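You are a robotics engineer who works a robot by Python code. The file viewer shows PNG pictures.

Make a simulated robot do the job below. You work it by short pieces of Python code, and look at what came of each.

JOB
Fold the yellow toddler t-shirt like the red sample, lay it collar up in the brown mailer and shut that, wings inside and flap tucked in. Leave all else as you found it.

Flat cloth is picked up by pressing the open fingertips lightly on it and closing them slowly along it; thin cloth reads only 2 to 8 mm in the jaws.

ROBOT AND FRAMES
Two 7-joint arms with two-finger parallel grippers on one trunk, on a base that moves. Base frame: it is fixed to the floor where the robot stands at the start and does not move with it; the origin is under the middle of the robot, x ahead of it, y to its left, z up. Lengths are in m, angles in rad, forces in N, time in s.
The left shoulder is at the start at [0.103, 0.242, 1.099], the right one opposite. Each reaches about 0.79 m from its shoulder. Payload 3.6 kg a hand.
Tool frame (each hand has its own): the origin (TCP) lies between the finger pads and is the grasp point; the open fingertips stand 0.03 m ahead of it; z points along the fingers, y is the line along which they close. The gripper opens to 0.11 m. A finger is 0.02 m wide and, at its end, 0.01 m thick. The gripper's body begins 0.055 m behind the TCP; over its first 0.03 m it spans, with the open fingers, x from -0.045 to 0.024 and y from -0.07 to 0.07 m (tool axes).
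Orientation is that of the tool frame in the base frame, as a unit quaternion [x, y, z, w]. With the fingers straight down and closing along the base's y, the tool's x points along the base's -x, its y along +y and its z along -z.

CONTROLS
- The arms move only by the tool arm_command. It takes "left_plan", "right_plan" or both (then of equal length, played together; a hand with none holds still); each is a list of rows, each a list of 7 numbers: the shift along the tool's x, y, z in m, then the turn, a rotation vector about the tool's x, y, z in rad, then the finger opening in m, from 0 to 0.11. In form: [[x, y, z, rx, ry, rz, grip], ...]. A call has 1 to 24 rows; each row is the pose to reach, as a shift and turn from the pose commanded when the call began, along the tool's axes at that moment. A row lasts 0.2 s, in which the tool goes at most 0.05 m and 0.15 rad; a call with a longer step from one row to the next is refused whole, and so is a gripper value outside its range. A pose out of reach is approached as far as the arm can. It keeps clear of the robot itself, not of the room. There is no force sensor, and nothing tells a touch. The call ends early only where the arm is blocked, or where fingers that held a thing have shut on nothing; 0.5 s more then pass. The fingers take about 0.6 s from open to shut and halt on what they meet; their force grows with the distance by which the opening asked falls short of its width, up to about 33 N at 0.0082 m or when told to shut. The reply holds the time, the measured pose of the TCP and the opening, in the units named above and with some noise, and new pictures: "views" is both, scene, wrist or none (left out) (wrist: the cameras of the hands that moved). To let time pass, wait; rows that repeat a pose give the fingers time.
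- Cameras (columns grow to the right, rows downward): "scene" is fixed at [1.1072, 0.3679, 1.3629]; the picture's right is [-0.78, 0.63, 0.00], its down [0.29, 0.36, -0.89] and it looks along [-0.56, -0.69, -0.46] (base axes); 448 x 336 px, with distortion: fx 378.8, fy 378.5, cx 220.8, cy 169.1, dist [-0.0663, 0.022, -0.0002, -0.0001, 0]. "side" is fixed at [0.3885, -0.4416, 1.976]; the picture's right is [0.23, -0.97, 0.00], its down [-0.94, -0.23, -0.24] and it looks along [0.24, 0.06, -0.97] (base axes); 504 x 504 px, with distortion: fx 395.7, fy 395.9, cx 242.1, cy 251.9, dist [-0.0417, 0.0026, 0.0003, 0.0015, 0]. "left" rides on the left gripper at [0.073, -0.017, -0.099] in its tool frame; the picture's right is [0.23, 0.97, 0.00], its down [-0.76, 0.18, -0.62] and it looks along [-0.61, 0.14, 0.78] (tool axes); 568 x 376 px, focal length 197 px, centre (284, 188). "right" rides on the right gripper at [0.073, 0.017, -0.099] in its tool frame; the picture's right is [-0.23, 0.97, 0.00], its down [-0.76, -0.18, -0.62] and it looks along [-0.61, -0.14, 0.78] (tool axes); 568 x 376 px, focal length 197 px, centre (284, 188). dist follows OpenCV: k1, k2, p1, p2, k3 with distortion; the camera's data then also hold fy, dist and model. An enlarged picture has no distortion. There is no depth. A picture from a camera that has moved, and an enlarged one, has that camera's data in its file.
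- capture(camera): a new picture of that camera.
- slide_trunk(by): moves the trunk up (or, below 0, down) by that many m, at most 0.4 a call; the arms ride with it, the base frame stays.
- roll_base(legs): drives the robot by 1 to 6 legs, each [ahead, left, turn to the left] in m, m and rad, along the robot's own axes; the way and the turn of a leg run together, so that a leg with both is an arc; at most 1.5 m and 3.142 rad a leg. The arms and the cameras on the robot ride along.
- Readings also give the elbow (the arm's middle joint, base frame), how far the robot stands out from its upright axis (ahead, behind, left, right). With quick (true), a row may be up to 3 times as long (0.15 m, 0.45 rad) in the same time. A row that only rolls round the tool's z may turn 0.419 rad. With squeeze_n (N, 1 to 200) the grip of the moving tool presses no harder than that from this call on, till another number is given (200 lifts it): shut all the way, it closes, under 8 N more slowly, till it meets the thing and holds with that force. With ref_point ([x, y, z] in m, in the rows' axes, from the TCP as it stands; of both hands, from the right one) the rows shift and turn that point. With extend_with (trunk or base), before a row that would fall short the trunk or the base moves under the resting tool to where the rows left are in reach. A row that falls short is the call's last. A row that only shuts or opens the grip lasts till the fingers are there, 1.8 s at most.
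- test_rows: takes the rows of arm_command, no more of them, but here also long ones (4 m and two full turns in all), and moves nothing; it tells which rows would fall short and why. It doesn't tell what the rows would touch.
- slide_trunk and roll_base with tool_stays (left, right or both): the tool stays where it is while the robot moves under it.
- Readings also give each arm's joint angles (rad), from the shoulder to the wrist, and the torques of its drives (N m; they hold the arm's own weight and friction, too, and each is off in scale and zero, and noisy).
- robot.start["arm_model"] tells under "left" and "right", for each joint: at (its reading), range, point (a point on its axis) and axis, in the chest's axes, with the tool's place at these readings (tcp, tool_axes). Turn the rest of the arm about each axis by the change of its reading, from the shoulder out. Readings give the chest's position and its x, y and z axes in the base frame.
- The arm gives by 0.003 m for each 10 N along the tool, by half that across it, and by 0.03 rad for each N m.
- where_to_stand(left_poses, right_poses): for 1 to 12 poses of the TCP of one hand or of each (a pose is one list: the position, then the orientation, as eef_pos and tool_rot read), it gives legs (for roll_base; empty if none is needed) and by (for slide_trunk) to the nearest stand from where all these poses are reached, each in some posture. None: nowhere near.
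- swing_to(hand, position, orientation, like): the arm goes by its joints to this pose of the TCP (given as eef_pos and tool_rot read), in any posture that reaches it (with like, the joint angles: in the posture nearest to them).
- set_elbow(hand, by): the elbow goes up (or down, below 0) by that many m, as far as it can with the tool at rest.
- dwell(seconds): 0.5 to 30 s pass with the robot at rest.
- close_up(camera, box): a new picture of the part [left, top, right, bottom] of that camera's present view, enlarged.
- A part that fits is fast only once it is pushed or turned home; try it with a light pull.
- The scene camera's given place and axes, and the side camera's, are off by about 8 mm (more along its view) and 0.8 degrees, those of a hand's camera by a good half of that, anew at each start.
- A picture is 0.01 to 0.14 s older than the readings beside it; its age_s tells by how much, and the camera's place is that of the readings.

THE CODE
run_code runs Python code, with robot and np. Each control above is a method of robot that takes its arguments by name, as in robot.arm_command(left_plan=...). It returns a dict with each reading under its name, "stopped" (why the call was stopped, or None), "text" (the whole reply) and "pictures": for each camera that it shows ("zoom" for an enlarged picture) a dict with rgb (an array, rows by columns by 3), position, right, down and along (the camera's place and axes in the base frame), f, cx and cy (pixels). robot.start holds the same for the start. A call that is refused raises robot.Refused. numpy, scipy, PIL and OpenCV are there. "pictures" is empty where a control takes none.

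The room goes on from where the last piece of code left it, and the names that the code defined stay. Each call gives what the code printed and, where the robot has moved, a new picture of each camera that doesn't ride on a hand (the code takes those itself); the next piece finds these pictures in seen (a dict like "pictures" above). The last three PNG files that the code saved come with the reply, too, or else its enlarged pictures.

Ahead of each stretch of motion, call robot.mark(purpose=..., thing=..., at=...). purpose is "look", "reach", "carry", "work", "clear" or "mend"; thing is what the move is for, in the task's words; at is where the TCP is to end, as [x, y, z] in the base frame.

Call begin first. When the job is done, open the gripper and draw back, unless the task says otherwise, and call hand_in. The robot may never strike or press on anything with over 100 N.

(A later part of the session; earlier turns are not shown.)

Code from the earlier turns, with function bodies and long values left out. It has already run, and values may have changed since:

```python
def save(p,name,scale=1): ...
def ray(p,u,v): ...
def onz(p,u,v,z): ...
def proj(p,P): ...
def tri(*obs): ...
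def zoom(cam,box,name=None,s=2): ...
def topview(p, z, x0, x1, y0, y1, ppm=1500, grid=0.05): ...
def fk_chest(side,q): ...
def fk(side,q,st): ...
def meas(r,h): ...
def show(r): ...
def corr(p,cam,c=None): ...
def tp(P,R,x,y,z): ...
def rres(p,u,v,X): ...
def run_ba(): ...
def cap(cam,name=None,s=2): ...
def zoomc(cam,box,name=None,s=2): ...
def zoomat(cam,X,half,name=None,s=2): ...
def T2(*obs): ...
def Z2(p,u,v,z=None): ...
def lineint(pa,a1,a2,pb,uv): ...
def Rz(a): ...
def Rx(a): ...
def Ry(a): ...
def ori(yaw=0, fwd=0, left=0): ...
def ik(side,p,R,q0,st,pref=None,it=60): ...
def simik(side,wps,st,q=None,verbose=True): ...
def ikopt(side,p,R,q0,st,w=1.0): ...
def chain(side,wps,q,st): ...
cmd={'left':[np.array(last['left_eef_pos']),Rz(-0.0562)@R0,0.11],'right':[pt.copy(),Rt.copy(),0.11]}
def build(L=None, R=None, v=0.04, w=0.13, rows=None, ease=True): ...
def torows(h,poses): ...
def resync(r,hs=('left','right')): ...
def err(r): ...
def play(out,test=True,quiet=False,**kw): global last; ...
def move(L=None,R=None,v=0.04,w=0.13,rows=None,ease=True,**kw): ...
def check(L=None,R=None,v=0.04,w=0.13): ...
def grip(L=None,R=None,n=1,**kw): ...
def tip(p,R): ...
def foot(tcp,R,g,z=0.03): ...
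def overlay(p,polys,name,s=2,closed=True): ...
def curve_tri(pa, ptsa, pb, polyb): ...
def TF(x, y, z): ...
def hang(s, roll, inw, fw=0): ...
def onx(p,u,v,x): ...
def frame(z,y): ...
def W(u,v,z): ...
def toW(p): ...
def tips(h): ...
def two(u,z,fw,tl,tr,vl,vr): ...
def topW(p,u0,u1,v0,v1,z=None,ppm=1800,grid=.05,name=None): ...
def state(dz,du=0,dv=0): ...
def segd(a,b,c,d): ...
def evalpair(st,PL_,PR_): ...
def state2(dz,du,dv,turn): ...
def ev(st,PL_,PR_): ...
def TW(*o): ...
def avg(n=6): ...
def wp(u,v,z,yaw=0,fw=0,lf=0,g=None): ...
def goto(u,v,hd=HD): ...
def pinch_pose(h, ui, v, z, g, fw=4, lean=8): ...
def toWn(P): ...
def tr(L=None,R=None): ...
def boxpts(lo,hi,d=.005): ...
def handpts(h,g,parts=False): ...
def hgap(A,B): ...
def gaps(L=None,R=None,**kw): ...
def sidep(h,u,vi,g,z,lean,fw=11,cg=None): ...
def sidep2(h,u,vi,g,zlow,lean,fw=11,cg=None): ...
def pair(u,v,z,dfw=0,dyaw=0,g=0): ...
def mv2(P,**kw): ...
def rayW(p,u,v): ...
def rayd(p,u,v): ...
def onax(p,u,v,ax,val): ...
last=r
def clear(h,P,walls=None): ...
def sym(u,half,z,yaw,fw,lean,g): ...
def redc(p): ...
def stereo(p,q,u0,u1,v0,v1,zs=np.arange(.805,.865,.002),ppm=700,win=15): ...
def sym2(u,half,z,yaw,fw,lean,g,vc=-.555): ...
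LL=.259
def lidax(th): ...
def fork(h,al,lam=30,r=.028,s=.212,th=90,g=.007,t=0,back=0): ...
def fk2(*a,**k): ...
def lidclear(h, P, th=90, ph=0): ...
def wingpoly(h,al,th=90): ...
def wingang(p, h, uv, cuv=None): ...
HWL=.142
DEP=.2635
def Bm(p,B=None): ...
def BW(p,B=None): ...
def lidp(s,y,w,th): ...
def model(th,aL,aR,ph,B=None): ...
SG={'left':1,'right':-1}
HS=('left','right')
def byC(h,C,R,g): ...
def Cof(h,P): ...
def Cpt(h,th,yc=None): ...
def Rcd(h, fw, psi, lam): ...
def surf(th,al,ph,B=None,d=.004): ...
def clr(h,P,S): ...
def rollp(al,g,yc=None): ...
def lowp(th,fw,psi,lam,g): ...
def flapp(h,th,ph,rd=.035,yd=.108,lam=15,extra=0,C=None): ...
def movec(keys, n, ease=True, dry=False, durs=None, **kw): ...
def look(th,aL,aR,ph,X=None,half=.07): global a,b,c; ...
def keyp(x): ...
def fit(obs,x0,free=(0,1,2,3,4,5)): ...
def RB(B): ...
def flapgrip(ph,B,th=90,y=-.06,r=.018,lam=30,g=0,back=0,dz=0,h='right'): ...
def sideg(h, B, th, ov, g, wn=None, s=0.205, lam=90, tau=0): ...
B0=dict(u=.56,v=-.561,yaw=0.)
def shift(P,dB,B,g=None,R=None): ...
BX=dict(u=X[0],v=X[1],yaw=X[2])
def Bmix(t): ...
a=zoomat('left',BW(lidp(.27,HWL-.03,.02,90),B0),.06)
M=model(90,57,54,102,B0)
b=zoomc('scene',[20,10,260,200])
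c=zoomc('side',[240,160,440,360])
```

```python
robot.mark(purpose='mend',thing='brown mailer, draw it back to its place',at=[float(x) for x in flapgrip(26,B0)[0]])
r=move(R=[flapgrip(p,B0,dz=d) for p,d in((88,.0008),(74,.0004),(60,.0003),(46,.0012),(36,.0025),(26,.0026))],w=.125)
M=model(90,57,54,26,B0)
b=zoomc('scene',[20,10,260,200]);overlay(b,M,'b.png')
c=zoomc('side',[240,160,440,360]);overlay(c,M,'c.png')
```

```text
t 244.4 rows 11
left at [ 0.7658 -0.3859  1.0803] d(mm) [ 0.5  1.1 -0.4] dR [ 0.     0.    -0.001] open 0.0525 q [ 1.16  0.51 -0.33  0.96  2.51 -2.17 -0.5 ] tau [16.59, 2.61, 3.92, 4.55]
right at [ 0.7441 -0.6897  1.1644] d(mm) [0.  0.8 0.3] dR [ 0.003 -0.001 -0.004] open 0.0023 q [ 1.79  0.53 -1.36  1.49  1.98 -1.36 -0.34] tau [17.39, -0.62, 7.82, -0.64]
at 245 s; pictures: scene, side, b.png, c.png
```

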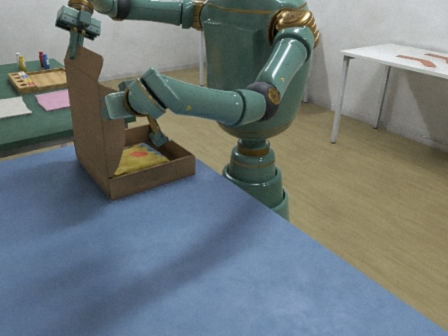

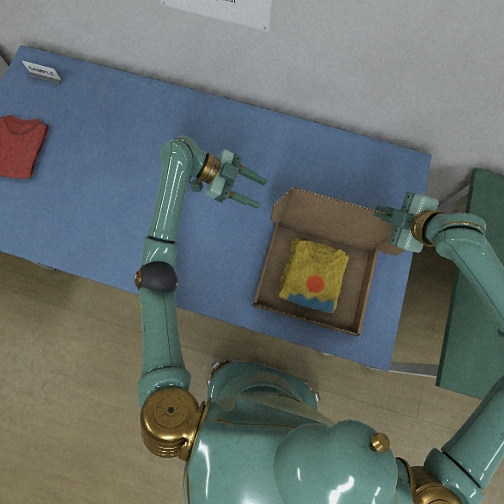

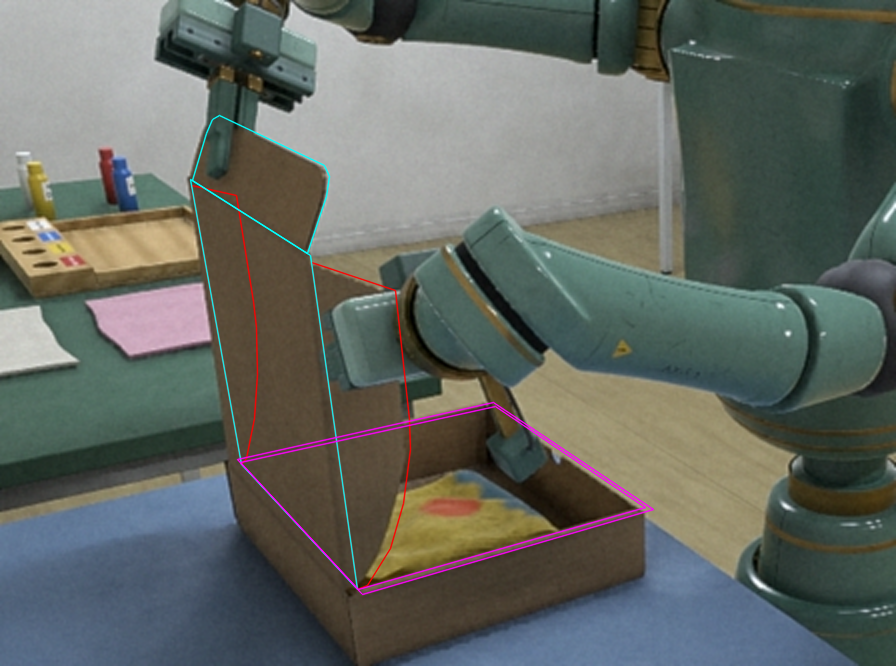

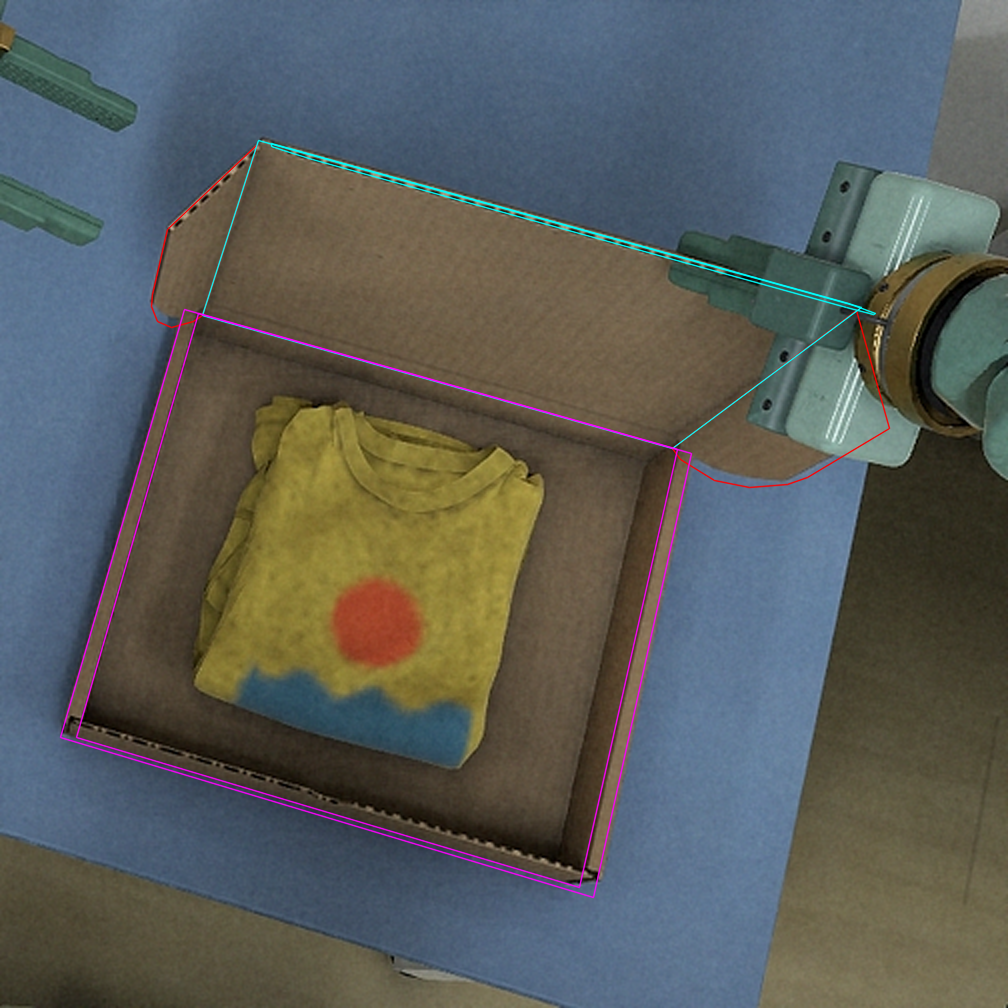

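```python
B1=dict(u=.569,v=-.561,yaw=0.)
robot.mark(purpose='reach',thing='brown mailer, lid and wings from both sides',at=[float(x) for x in sideg('right',B1,90,.048,.045,lam=65)[0]])
Rw=[flapgrip(33,B0,g=.035,dz=.002,back=.004,y=-.063),flapgrip(33,B0,g=.051,dz=.002,back=.025,y=-.10),flapgrip(20,B1,g=.051,back=.02,y=-.185,lam=38),sideg('right',B1,90,-.075,.051,.0415,s=.235,lam=55),sideg('right',B1,90,-.058,.051,.0415,lam=65)]
o=build(None,Rw,v=[.004,.02,.035,.03,.02]);S=surf(90,54,40,B1)
print([clr('right',y,S) for y in o['right']],tr(None,Rw))
```

```text
[{'near-flap': 1, 'far-flap': 4}, {'near-flap': 11, 'far-flap': 10}, {'far-flap': 15}, {}, {}, {}, {}, {}, {}, {}, {}, {}, {}] every row is in reach
at 245 s; pictures: scene, side
```

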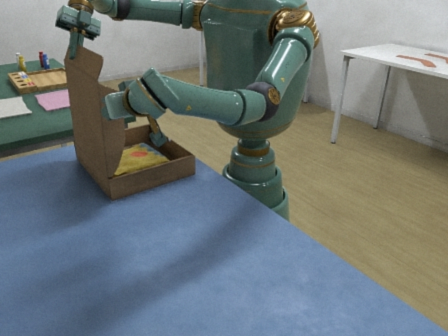

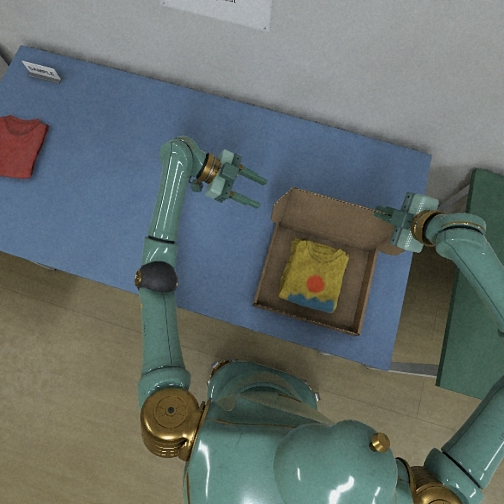

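```python
r=move(R=[flapgrip(31,B0,g=.03,dz=.002)],rows=3,ease=False,quiet=True)
r=move(R=Rw[1:],v=[.02,.035,.03,.02])
M=model(89.5,57,54,40,B1)
a=zoomat('left',BW(lidp(.22,HWL-.01,.02,90),B1),.075);overlay(a,M[:4],'a.png')
b=zoomat('right',BW(lidp(.22,-HWL+.01,.02,90),B1),.075);overlay(b,M[:4],'b.png')
c=zoomc('side',[240,160,440,360]);overlay(c,M,'c.png')
```

```text
t 248.2 rows 11
left at [ 0.7658 -0.386   1.0801] d(mm) [ 0.5  1.  -0.6] dR [ 0.     0.    -0.001] open 0.0525 q [ 1.16  0.51 -0.33  0.97  2.51 -2.17 -0.5 ] tau [16.51, 3.05, 3.71, 4.71]
right at [ 0.7479 -0.8426  1.0802] d(mm) [ 0.5  0.5 -0.5] dR [-0.002 -0.002 -0.001] open 0.0512 q [ 1.35  0.59 -0.85  0.87  2.73 -1.88 -0.77] tau [17.59, 2.46, 4.72, 3.42]
at 248 s; pictures: scene, side, a.png, b.png, c.png
```

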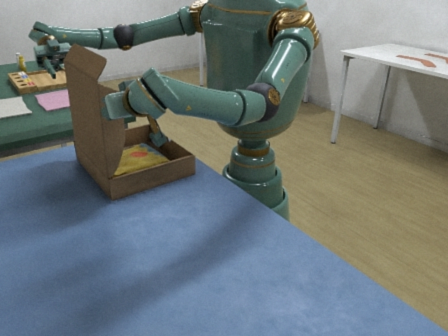

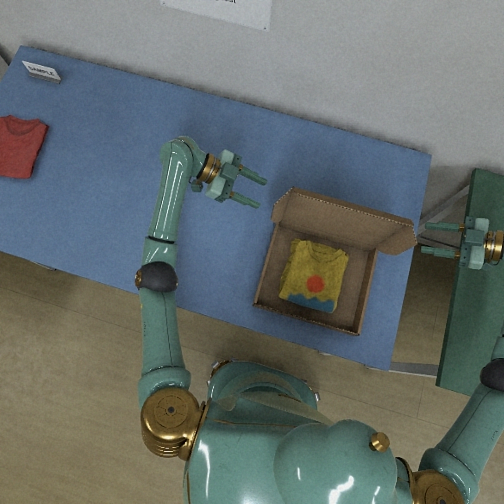

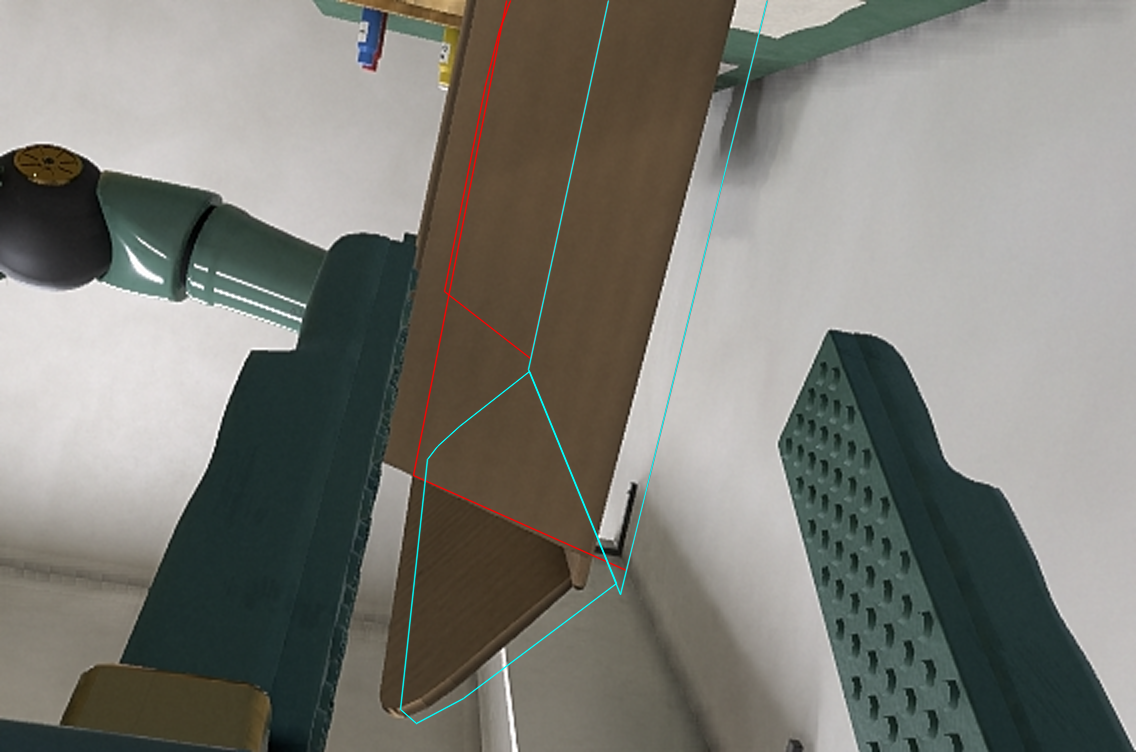

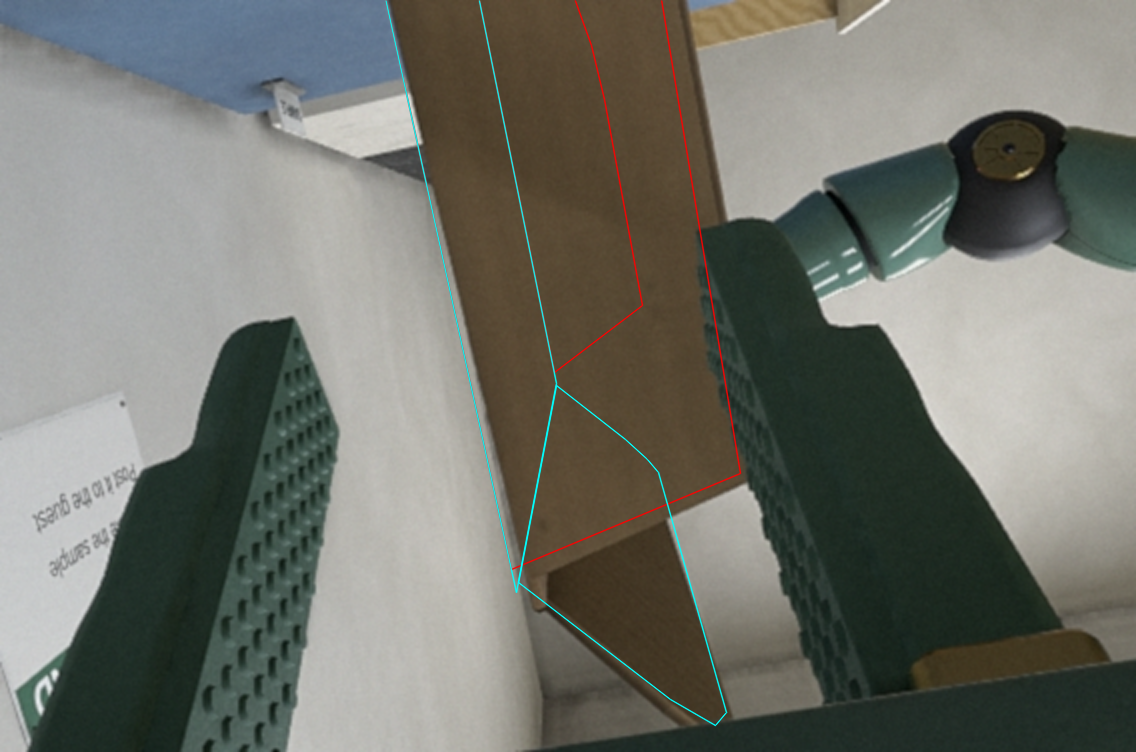

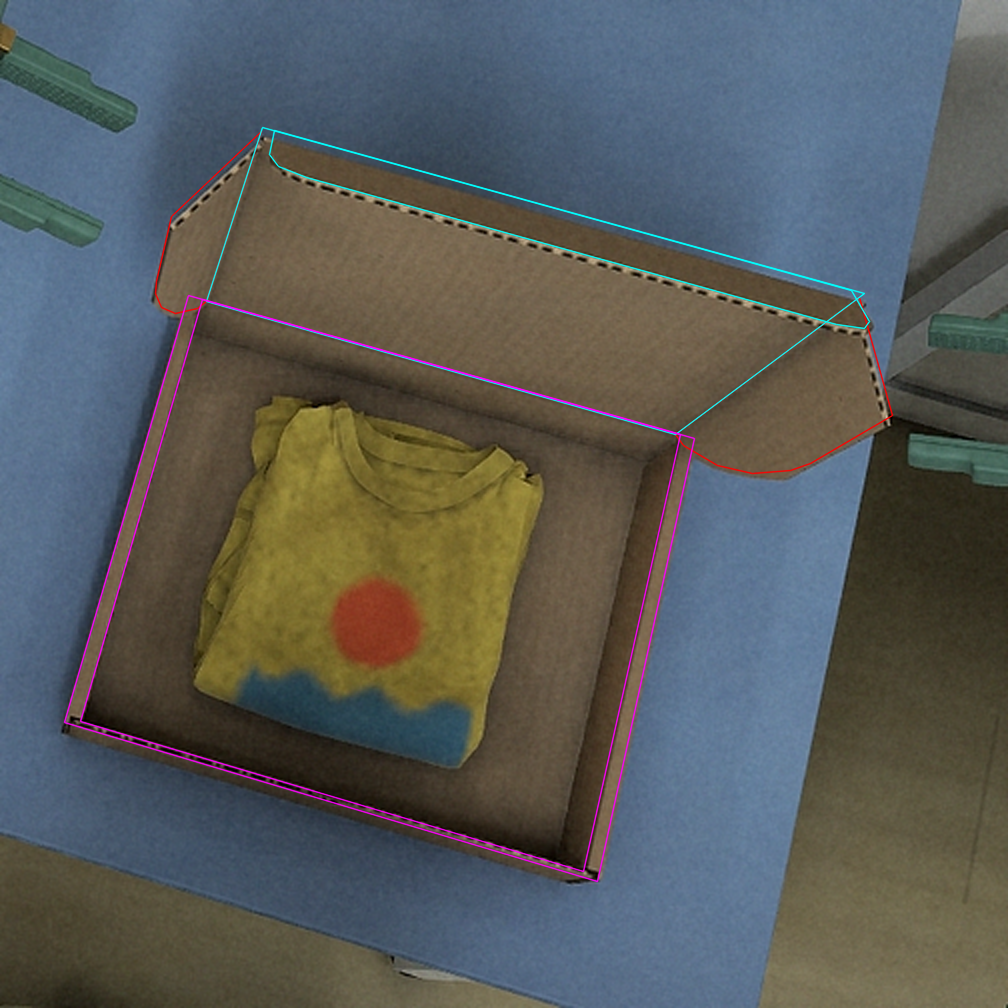

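```python
X=fit([(c,'FL',(66,726)),(c,'FR',(599,881)),(c,'BR',(693,440)),(c,'lidL',(264,137)),(c,'tipL',(172,226)),(c,'tipR',(888,424)),(a,'tipL',(386,463)),(a,'lidL',(580,587)),(b,'lidR',(540,610)),(b,'tipR',(748,481))],[.569,-.561,0,89,57,54,40])
B1=dict(u=X[0],v=X[1],yaw=X[2]);TH=X[3]
for p,uv,nm in((a,(580,587),'L'),(b,(540,610),'R')): print(nm,onax(p,*uv,1,B1['v']+(HWL if nm=='L' else -HWL)),Bm(lidp(LL,HWL if nm=='L' else -HWL,0,TH),B1).round(4))
def sg2(B,th,ov,wn,fc,s=.2,lam=65): return [sideg(h,B,th,ov,wn+.0015+fc,wn,s=s,lam=lam) for h in HS]
P=[sg2(B1,TH,-.042,.037,.012),sg2(B1,TH,-.034,.0375,.0115),sg2(B1,TH,-.024,.043,.0075),sg2(B1,TH,-.015,.046,.006),sg2(B1,TH,-.005,.047,.006),sg2(B1,TH,.008,.046,.006)]
print([round(p[0][2],4) for p in P],tr([p[0] for p in P],[p[1] for p in P]))
for p,al in zip(P,(56,57,70,80,90,105)): print(al,clr('left',p[0],surf(TH,al,40,B1)))
```

```text
fit [ 0.5679 -0.5617  0.2811 88.7582 57.3796 54.231  40.    ] res mm [ 0.5  0.1  0.6  0.9  1.5 -0.5 -1.7 -0.  -0.9  0.4  1.6 -0.8 -0.6  0.1  3.   0.2 -1.1 -4.   2.3 -2.4]
L [ 0.5586 -0.4197  1.1223] [ 0.5616 -0.4197  1.1219]
R [ 0.5627 -0.7037  1.1262] [ 0.563  -0.7037  1.1219]
[0.0505, 0.0505, 0.052, 0.0535, 0.0545, 0.0535] every row is in reach
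56 {'near-wing': 8}
57 {'near-wing': 0}
70 {'near-wing': 1}
80 {'far-lid': 13, 'far-wing': 13, 'near-wing': 1}
90 {'far-lid': 8, 'far-wing': 8, 'near-wing': 1}
105 {'far-lid': 8, 'far-wing': 8, 'near-wing': 1}
at 248 s; pictures: scene, side
```

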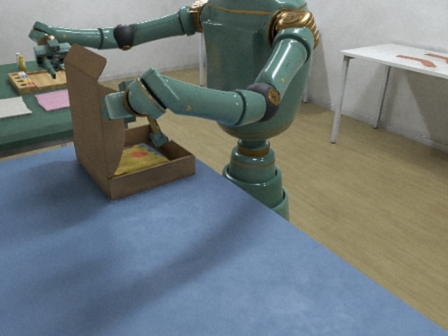

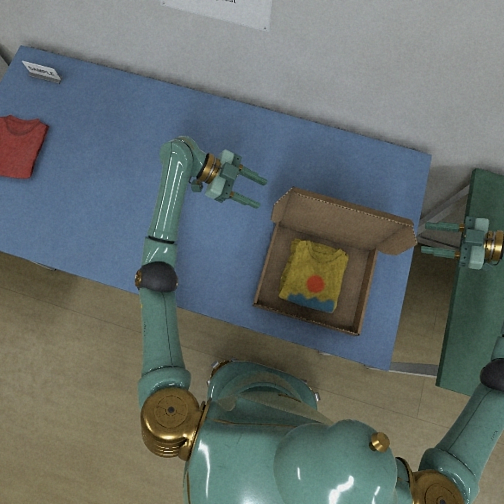

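```python
DU={'left':-.003,'right':0.}
def sg2(B,th,ov,wn,g,s=.2,lam=65): 
    return [sideg(h,dict(B,u=B['u']+DU[h]),th,ov,g,wn,s=s,lam=lam) for h in HS]
robot.mark(purpose='work',thing='brown mailer, fold the wings in and hold them',at=[float(x) for x in sg2(B1,TH,.045,.0415,.043)[0][0]])
P=[sg2(B1,TH,ov,wn,.055) for ov,wn in((-.044,.037),(-.034,.0375),(-.024,.043),(-.015,.046),(-.005,.047),(.009,.046))]
r=mv2(P,v=[.009,.007,.007,.007,.007,.007])
M=model(TH,105,105,40,B1)
a=zoomat('left',BW(lidp(.21,HWL-.01,.025,TH),B1),.06);overlay(a,M[:4],'a.png')
b=zoomat('right',BW(lidp(.21,-HWL+.01,.025,TH),B1),.06);overlay(b,M[:4],'b.png')
c=zoomc('side',[240,160,440,360]);overlay(c,M,'c.png')
```

```text
t 250.5 rows 10
left at [ 0.7589 -0.456   1.075 ] d(mm) [ 0.7  0.5 -0.2] dR [-0.002  0.006 -0.005] open 0.0556 q [ 1.09  0.41 -0.33  1.13  2.35 -2.   -0.49] tau [15.87, 2.32, 4.33, 4.73]
right at [ 0.744  -0.7761  1.0748] d(mm) [ 0.1  0.5 -0.4] dR [ 0.004 -0.    -0.002] open 0.0544 q [ 1.23  0.5  -0.7   1.06  2.5  -1.75 -0.69] tau [16.48, 2.4, 5.61, 4.14]
at 251 s; pictures: scene, side, a.png, b.png, c.png
```

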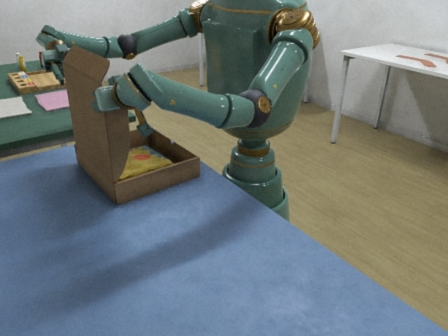

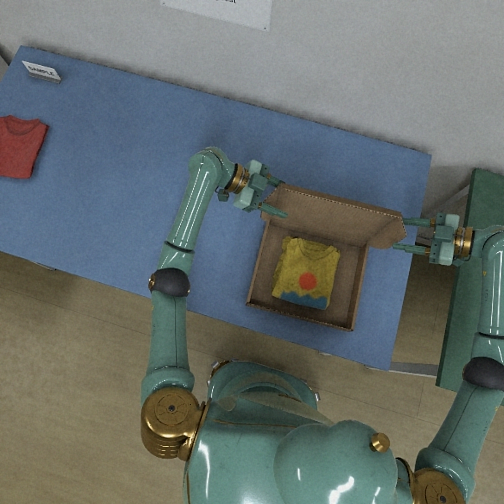

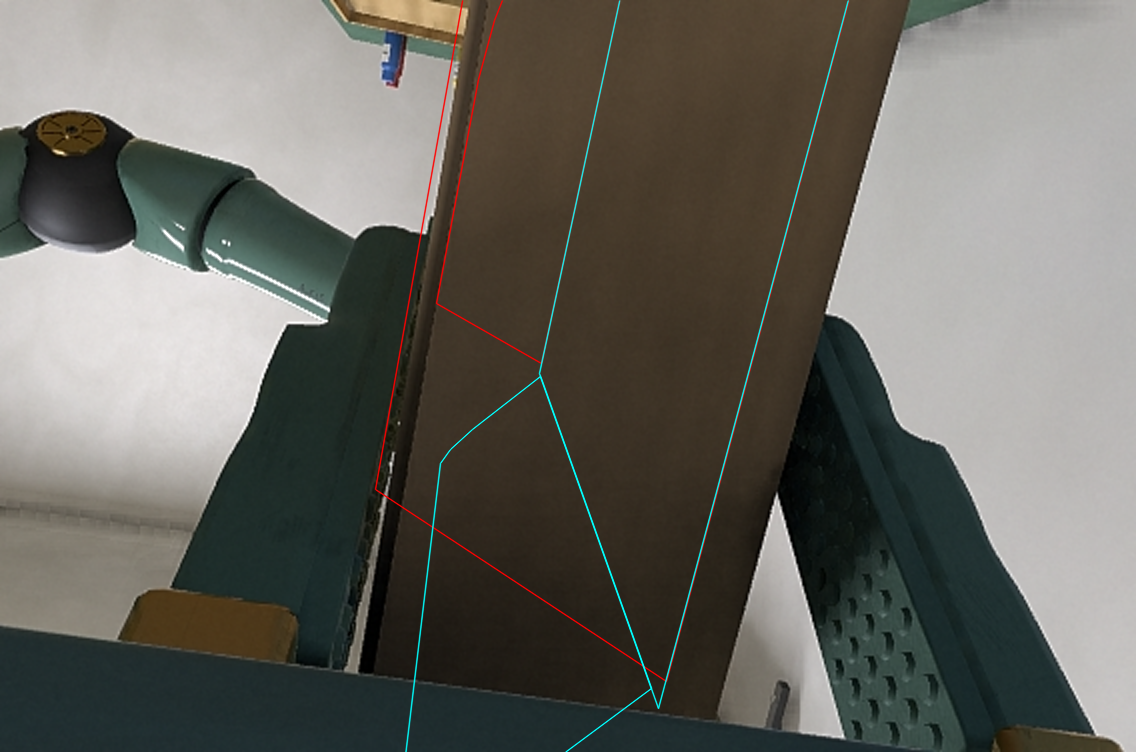

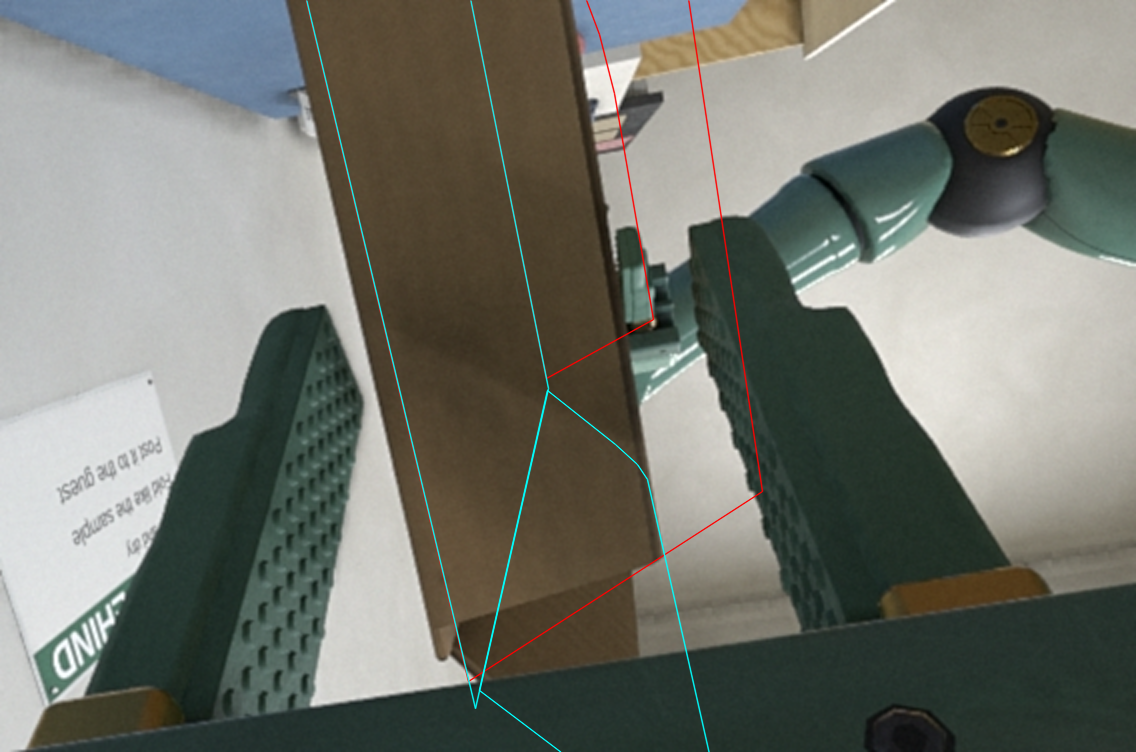

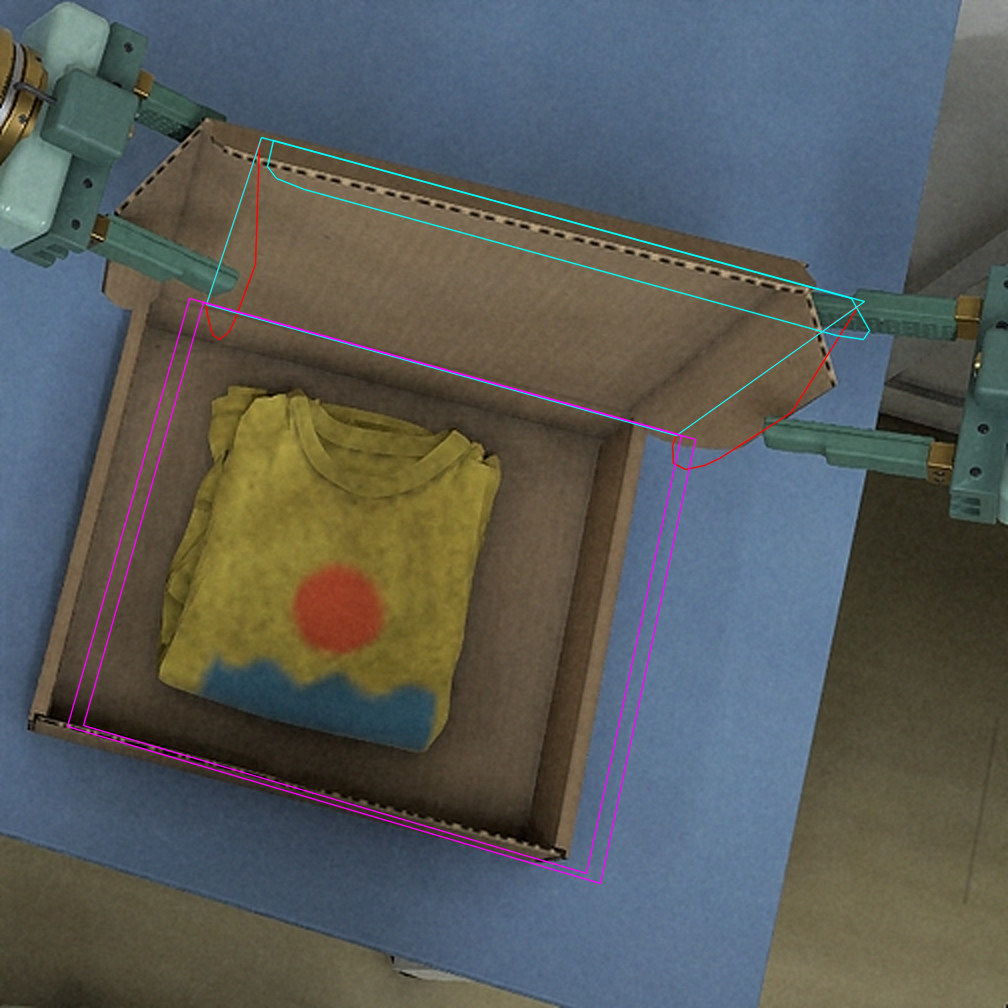

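```python
X=fit([(c,'FL',(29,716)),(c,'FR',(566,858)),(c,'BR',(645,425)),(c,'lidL',(207,120)),(c,'lidR',(808,264)),(c,'tipR',(834,385)),(b,'lidR',(443,658)),(b,'tipR',(661,560))],[.575,-.535,1,89,57,54,40],free=(0,1,2,3,5))
B2=dict(u=X[0],v=X[1],yaw=X[2]);TH=X[3];print('centre',Bm([-DEP/2,0,0],B2))
s1=zoomat('side',BW(lidp(.07,-HWL-.01,.02,TH),B2),.09,'a.png')
s2=zoomat('scene',BW(lidp(.05,HWL+.01,.02,TH),B2),.07,'b.png')
s3=zoomat('left',BW(lidp(.05,HWL+.01,.02,TH),B2),.07,'c.png')
```

```text
fit [ 0.5691 -0.534   1.6387 89.9344 57.     55.8971 40.    ] res mm [ 0.1  1.8 -1.2  2.6  3.4 -4.1 -1.  -2.4 -0.1  0.4  1.   0.8 -0.2 -3.7  0.4 -1.4]
centre [ 0.43741425 -0.5377247   0.        ]
at 251 s; pictures: a.png, b.png, c.png
```

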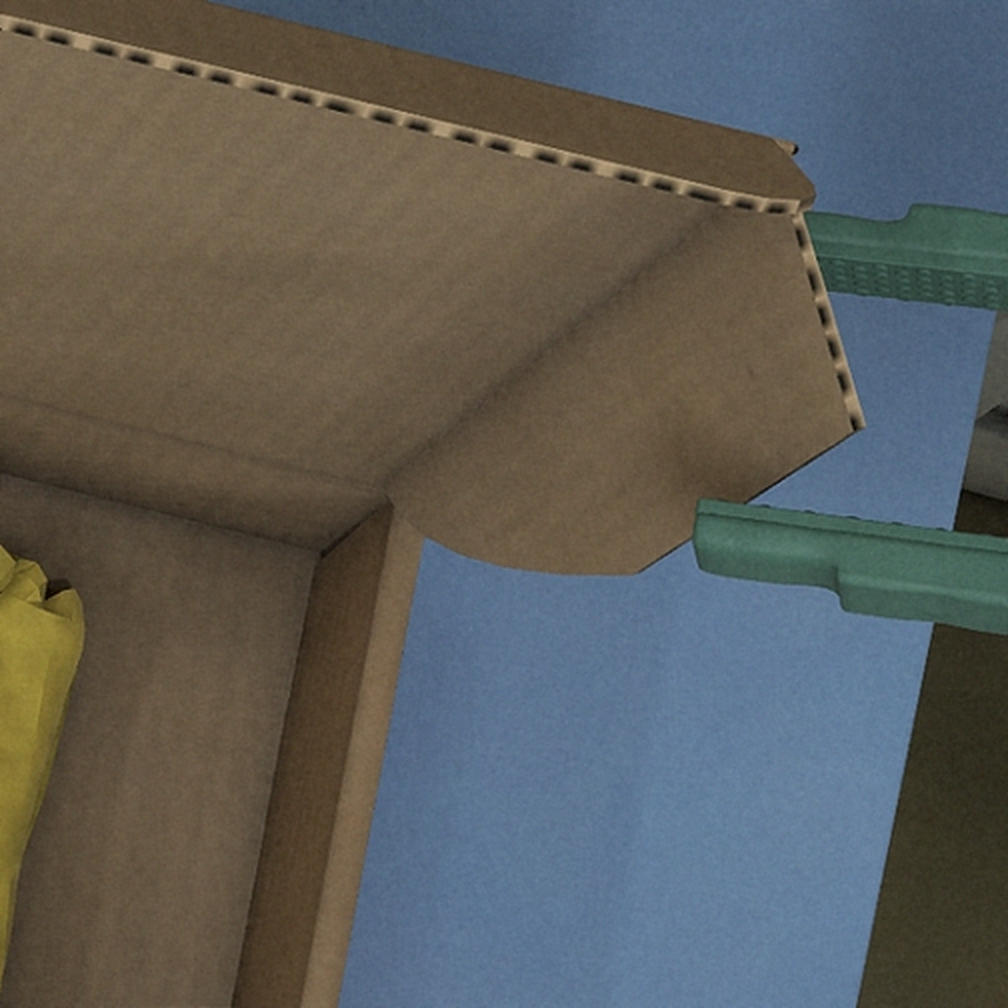

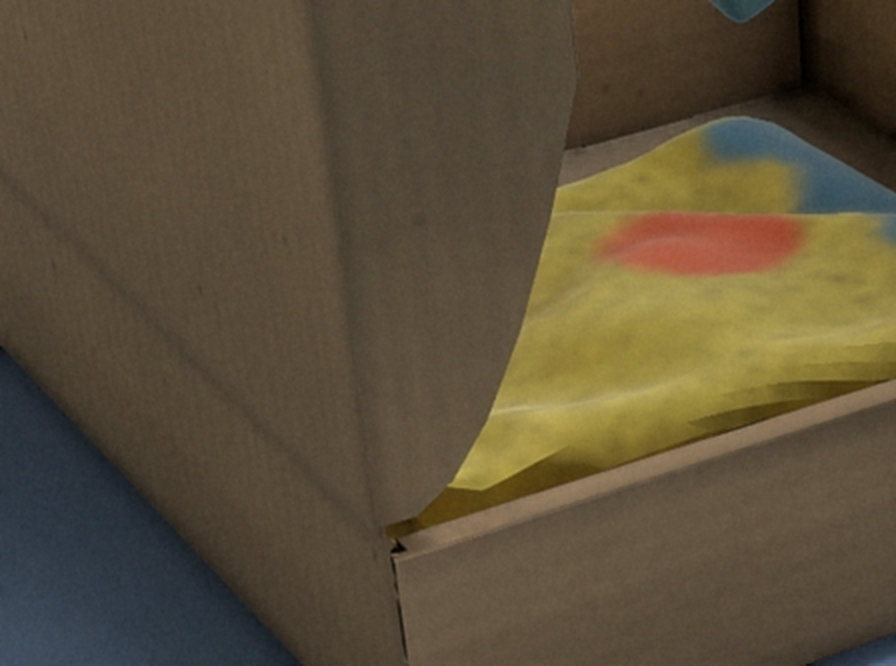

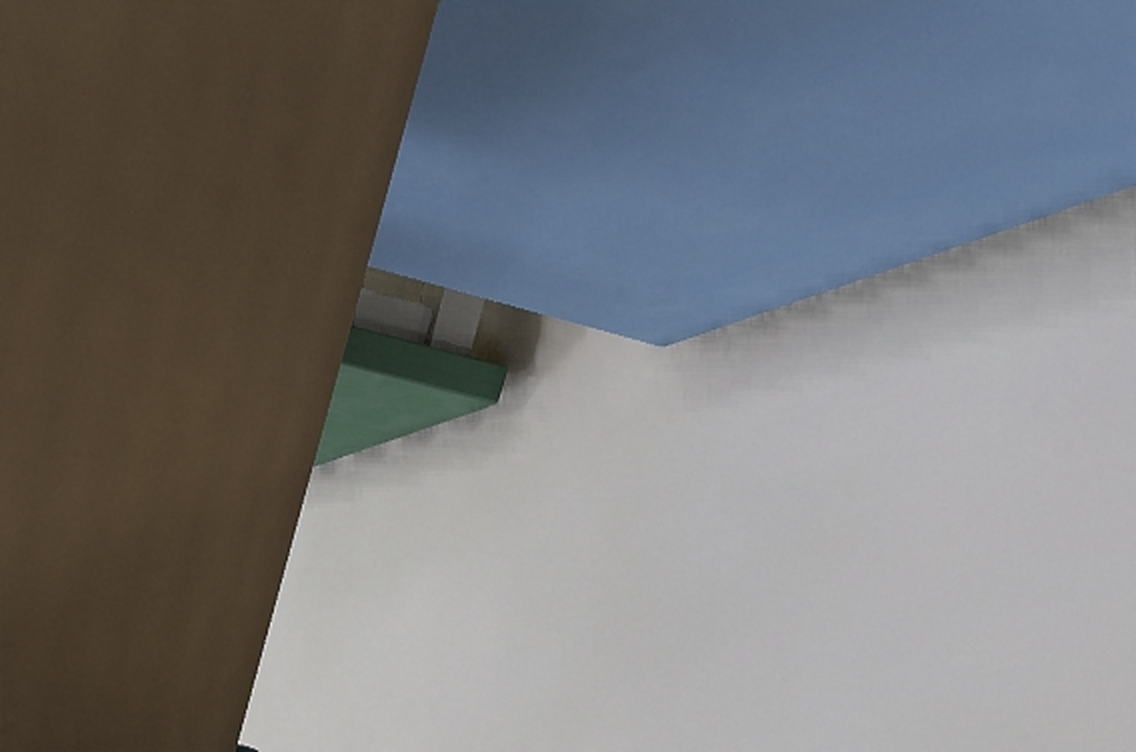

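```python
def onwing(p,uv,sg,al,B,th):
    es,en=lidax(th);Rb=Rz(np.radians(B['yaw']));a_=np.radians(al);er=Rb@(np.cos(a_)*np.array([0,sg,0.])+np.sin(a_)*en);e1=Rb@es
    P0=Bm(lidp(0,sg*HWL,0,th),B);o_,d_=rayd(p,*uv);x=np.linalg.solve(np.stack([e1,er,-d_],1),o_-P0);return x[:2].round(4)
print([onwing(s2,uv,1,57,B2,TH) for uv in((385,527),(415,517),(450,487),(490,415),(525,315),(555,185),(577,75),(573,5),(325,100))])
print([onwing(s1,uv,-1,56,B2,TH) for uv in((387,493),(425,537),(480,560),(560,574),(640,573),(863,430),(600,315))])
print('rim top',[onax(s2,*uv,1,Bm([0,.153,0],B2)[1]) for uv in((398,556),(890,392))])
def forkB(h,B,th,al,lam,flip,r=.03,s=.213,g=0,back=0,t=0):
    es,en=lidax(th);eo=np.array([0,SG[h],0.]);a_=np.radians(al);l=np.radians(lam)
    er=np.cos(a_)*eo+np.sin(a_)*en;eout=np.sin(a_)*eo-np.cos(a_)*en
    z=-np.cos(l)*es-np.sin(l)*er;x=(np.cos(l)*er-np.sin(l)*es)*(-1 if flip else 1)
    R=RB(B)@np.stack([x,np.cross(z,x),z],1)
    return (tip(BW(lidp(s,SG[h]*HWL,0,th)+r*er+t*eout-back*z,B),R),R,g)
for flip,lam,the in((0,38,30),(1,28,24)):
    Q=[[forkB(h,B0,th,al,lam,flip) for h in HS] for th,al in((90,56),(90,96),(70,96),(55,96),(40,96),(the,96))]
    Q=[[forkB(h,B0,90,56-(90 if flip else 0),lam,0,back=.1) for h in HS]]+Q
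    print(flip,tr([p[0] for p in Q],[p[1] for p in Q]))
    for p,(th,al) in zip(Q[1:],((90,56),(90,96),(70,96),(55,96),(40,96),(the,96))):
        P_=(p[0][0],p[0][1],.003);print(th,al,clr('left',P_,surf(th,al,40,B0)),'low z %.3f'%(P_[0]+handpts('left',.003)@P_[1].T)[:,2].min(),round(hgap(P_,(p[1][0],p[1][1],.003)),3))
    simik('left',[p[0] for p in Q],last);simik('right',[p[1] for p in Q],last)
```

```text
[array([0.0027, 0.0012]), array([0.0051, 0.0081]), array([0.0126, 0.0167]), array([0.0308, 0.0274]), array([0.0556, 0.0376]), array([0.0872, 0.0472]), array([0.1131, 0.0543]), array([0.1294, 0.055 ]), array([0.1083, 0.0007])]
[array([-0.0003, -0.0004]), array([0.0107, 0.0148]), array([0.0361, 0.028 ]), array([0.0753, 0.0423]), array([0.1149, 0.0527]), array([0.2354, 0.054 ]), array([1.499e-01, 1.000e-04])]
rim top [array([ 0.5654, -0.381 ,  0.8636]), array([ 0.4422, -0.381 ,  0.8682])]
0 every row is in reach
90 56 {'far-wing': 2, 'near-wing': 2} low z 1.070 0.239
90 96 {'body-flap': 8, 'far-wing': 2, 'near-wing': 2} low z 1.070 0.12
70 96 {'body-flap': 8, 'far-wing': 2, 'near-wing': 2} low z 1.031 0.12
55 96 {'body-flap': 8, 'far-wing': 2, 'near-wing': 2} low z 0.960 0.12
40 96 {'body-flap': 8, 'far-wing': 2, 'near-wing': 2} low z 0.882 0.12
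30 96 {'body-flap': 8, 'far-wing': 2, 'near-wing': 2} low z 0.823 0.12
left [ 0.689 -0.408  1.178] q [ 1.37  0.83 -0.69  1.97  1.97 -1.99  1.02] err 0.000 elbow [ 0.47 -0.15  1.15]
left [ 0.738 -0.446  1.1  ] q [ 1.19  0.66 -0.7   1.83  1.65 -1.85  0.85] err 0.000 elbow [ 0.48 -0.19  1.1 ]
left [ 0.728 -0.477  1.1  ] q [ 1.38  0.51 -1.01  1.88  1.56 -2.27  1.95] err 0.000 elbow [ 0.52 -0.24  1.13]
left [ 0.65  -0.473  1.069] q [ 1.17  0.64 -1.15  2.35  1.11 -2.32  2.21] err 0.000 elbow [ 0.48 -0.2   1.08]
left [ 0.601 -0.47   1.029] q [ 1.02  0.69 -1.44  2.48  0.53 -2.3   2.34] err 0.000 elbow [ 0.45 -0.19  1.04]
left [ 0.564 -0.468  0.978] q [ 0.93  0.68 -1.78  2.35 -0.02 -2.31  2.54] err 0.000 elbow [ 0.43 -0.19  1.02]
left [ 0.547 -0.467  0.94 ] q [ 0.85  0.64 -1.89  2.15 -0.27 -2.35  2.71] err 0.000 elbow [ 0.41 -0.2   1.  ]
right [ 0.665 -0.815  1.178] q [ 1.62  0.9  -1.04  1.94  1.94 -1.7   0.92] err 0.000 elbow [ 0.4  -1.07  1.2 ]
right [ 0.718 -0.783  1.1  ] q [ 1.45  0.75 -1.08  1.8   1.67 -1.54  0.82] err 0.000 elbow [ 0.43 -1.04  1.16]
right [ 0.712 -0.751  1.1  ] q [ 1.63  0.54 -1.34  1.84  1.57 -1.98  1.95] err 0.000 elbow [ 0.47 -0.99  1.19]
right [ 0.634 -0.746  1.069] q [ 1.5   0.64 -1.49  2.31  1.16 -2.16  2.38] err 0.000 elbow [ 0.45 -1.01  1.15]
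right [ 0.585 -0.743  1.029] q [ 1.31  0.63 -1.71  2.45  0.73 -2.4   2.63] err 0.000 elbow [ 0.43 -1.01  1.1 ]
right [ 0.548 -0.741  0.978] q [ 1.14  0.58 -1.98  2.33  0.27 -2.54  2.83] err 0.000 elbow [ 0.41 -1.    1.05]
right [ 0.531 -0.74   0.94 ] q [ 1.02  0.54 -2.08  2.13  0.05 -2.61  2.98] err 0.000 elbow [ 0.4  -0.98  1.02]
1 left hand would fall short: row 1, 2 (row 1: the arm is stretched; short by 0.075 m and 0.436 rad; another posture of the arm reaches the last pose; with extend_with the robot looks for a place from which the rows are in reach)
right hand would fall short: row 1, 2 (row 1: the arm is stretched; short by 0.083 m and 0.489 rad; another posture of the arm reaches the last pose; with extend_with the robot looks for a place from which the rows are in reach)
90 56 {'far-wing': 2, 'near-wing': 2} low z 1.071 0.222
90 96 {'body-flap': 6, 'far-wing': 2, 'near-wing': 2} low z 1.071 0.123
70 96 {'body-flap': 6, 'far-wing': 2, 'near-wing': 2} low z 1.045 0.123
55 96 {'body-flap': 6, 'far-wing': 2, 'near-wing': 2} low z 1.011 0.123
40 96 {'body-flap': 6, 'far-wing': 2, 'near-wing': 2} low z 0.949 0.123
24 96 {'body-flap': 6, 'far-wing': 2, 'near-wing': 2} low z 0.849 0.123
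left [ 0.831 -0.403  1.191] q [ 1.78  0.11  0.23  0.34  1.42 -2.84 -0.81] err 0.120 elbow [ 0.54 -0.33  1.26]
left [ 0.741 -0.448  1.102] q [ 1.08  0.19 -0.24  1.69  1.9  -2.84 -1.94] err 0.100 elbow [ 0.5  -0.31  1.05]
left [ 0.732 -0.477  1.102] q [ 1.23  0.3  -0.68  1.73  1.83 -2.79 -1.05] err 0.000 elbow [ 0.52 -0.29  1.09]
left [ 0.653 -0.472  1.073] q [ 0.9   0.38 -0.7   2.28  1.36 -2.69 -1.07] err 0.000 elbow [ 0.46 -0.27  1.  ]
left [ 0.603 -0.469  1.034] q [ 0.76  0.58 -1.02  2.49  0.69 -2.32 -1.11] err 0.001 elbow [ 0.42 -0.21  0.99]
left [ 0.565 -0.467  0.983] q [ 0.58  0.68 -1.32  2.45 -0.09 -2.   -1.08] err 0.004 elbow [ 0.37 -0.18  0.97]
left [ 0.54  -0.466  0.92 ] q [ 0.51  0.69 -1.55  2.15 -0.62 -1.93 -0.76] err 0.000 elbow [ 0.34 -0.18  0.96]
right [ 0.806 -0.837  1.191] q [ 1.77  0.1   0.19  0.35  1.37 -2.77 -0.86] err 0.144 elbow [ 0.5  -0.89  1.25]
right [ 0.721 -0.781  1.102] q [ 1.09  0.12 -0.23  1.65  1.84 -2.84 -1.97] err 0.122 elbow [ 0.47 -0.88  1.05]
right [ 0.716 -0.751  1.102] q [ 1.22  0.22 -0.65  1.69  1.79 -2.82 -1.07] err 0.000 elbow [ 0.48 -0.9   1.08]
right [ 0.637 -0.747  1.073] q [ 0.89  0.31 -0.71  2.25  1.3  -2.68 -1.11] err 0.000 elbow [ 0.42 -0.92  1.  ]
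right [ 0.587 -0.744  1.034] q [ 0.78  0.53 -1.04  2.46  0.68 -2.31 -1.13] err 0.000 elbow [ 0.37 -0.98  0.99]
right [ 0.548 -0.741  0.983] q [ 0.73  0.66 -1.46  2.42  0.02 -2.1  -0.96] err 0.000 elbow [ 0.34 -1.01  0.99]
right [ 0.523 -0.74   0.92 ] q [ 0.66  0.64 -1.71  2.13 -0.49 -2.06 -0.66] err 0.000 elbow [ 0.32 -1.    0.97]
at 251 s; pictures: scene, side
```

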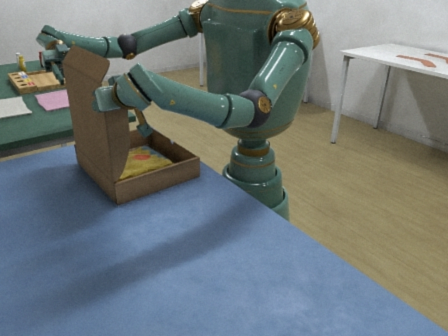

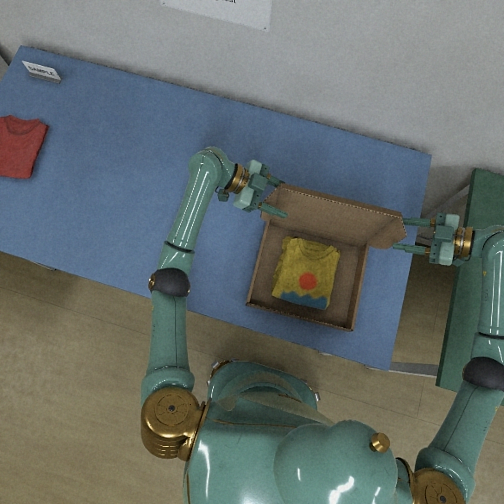

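```python
WP=((0,0),(.005,.008),(.0126,.0167),(.031,.0274),(.056,.0376),(.087,.047),(.114,.054),(.235,.054),(.254,0));WP=WP[:1]+WP[2:]
LAM=38
def fB(B,th,al,**k): return [forkB(h,B,th,al,LAM,0,**k) for h in HS]
out1=[[shift(cmd['left'],[0,.012,0],B2,.068),shift(cmd['right'],[0,-.008,.002],B2,.06)],
      [sideg('left',B2,90,-.058,.062,.052,s=.225,lam=62),sideg('right',B2,90,-.058,.055,.05,s=.225,lam=62)],
      [forkB(h,B2,90,32,48,0,g=.042,back=.07,r=.032) for h in HS],fB(B2,90,56,g=.032,back=.052)]
o=build([p[0] for p in out1],[p[1] for p in out1],v=[.008,.03,.03,.025]);S=surf(90,56,40,B2)
for x,y in zip(o['left'],o['right']): print(clr('left',x,S),clr('right',y,S))
print(tr([p[0] for p in out1],[p[1] for p in out1]))
```

```text
{'body-wing': 14, 'far-lid': 5, 'far-wing': 6, 'near-wing': 9} {'near-wing': 12, 'far-wing': 15}
{'far-lid': 9, 'far-wing': 9, 'near-wing': 12} {'near-wing': 13}
{'far-lid': 9, 'far-wing': 9, 'near-wing': 12} {'near-wing': 12}
{'near-wing': 10} {'near-wing': 15}
{} {}
{} {}
{} {}
{} {}
{} {}
{} {}
{} {}
{} {}
{} {}
{} {}
every row is in reach
at 251 s; pictures: scene, side
```

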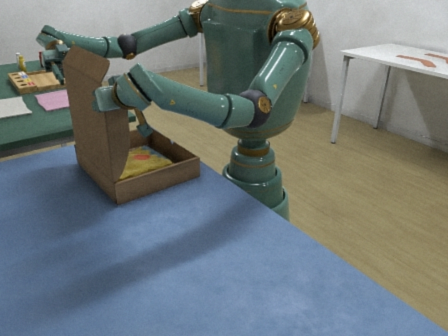

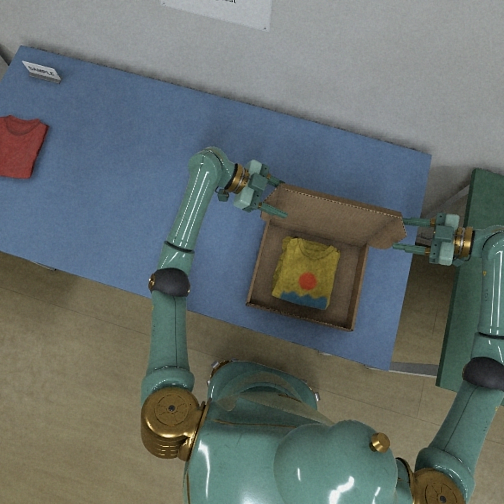

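```python
robot.mark(purpose='mend',thing='brown mailer, take both wings in a firm pinch',at=[float(x) for x in fB(B2,90,56)[0][0]])
r=mv2(out1,v=[.008,.03,.03,.025])
M=model(90,57,56,40,B2)
a=zoomat('left',BW(lidp(.225,HWL+.015,.025,90),B2),.06);overlay(a,M[:4],'a.png')
b=zoomat('right',BW(lidp(.225,-HWL-.015,.025,90),B2),.06);overlay(b,M[:4],'b.png')
c=zoomc('side',[240,160,440,360]);overlay(c,M,'c.png')
```

```text
t 254.1 rows 14
left at [ 0.7177 -0.4004  1.1404] d(mm) [ 0.3  0.9 -0.2] dR [ 0.001 -0.005  0.004] open 0.0334 q [ 1.24  0.79 -0.64  1.9   1.82 -1.93  0.91] tau [12.56, 2.08, 6.78, 0.89]
right at [ 0.706  -0.7746  1.1407] d(mm) [-0.1  0.6  0.1] dR [-0.004 -0.001 -0.003] open 0.0313 q [ 1.55  0.74 -1.08  1.82  1.78 -1.63  0.87] tau [14.15, 0.38, 7.13, 0.21]
at 254 s; pictures: scene, side, a.png, b.png, c.png
```

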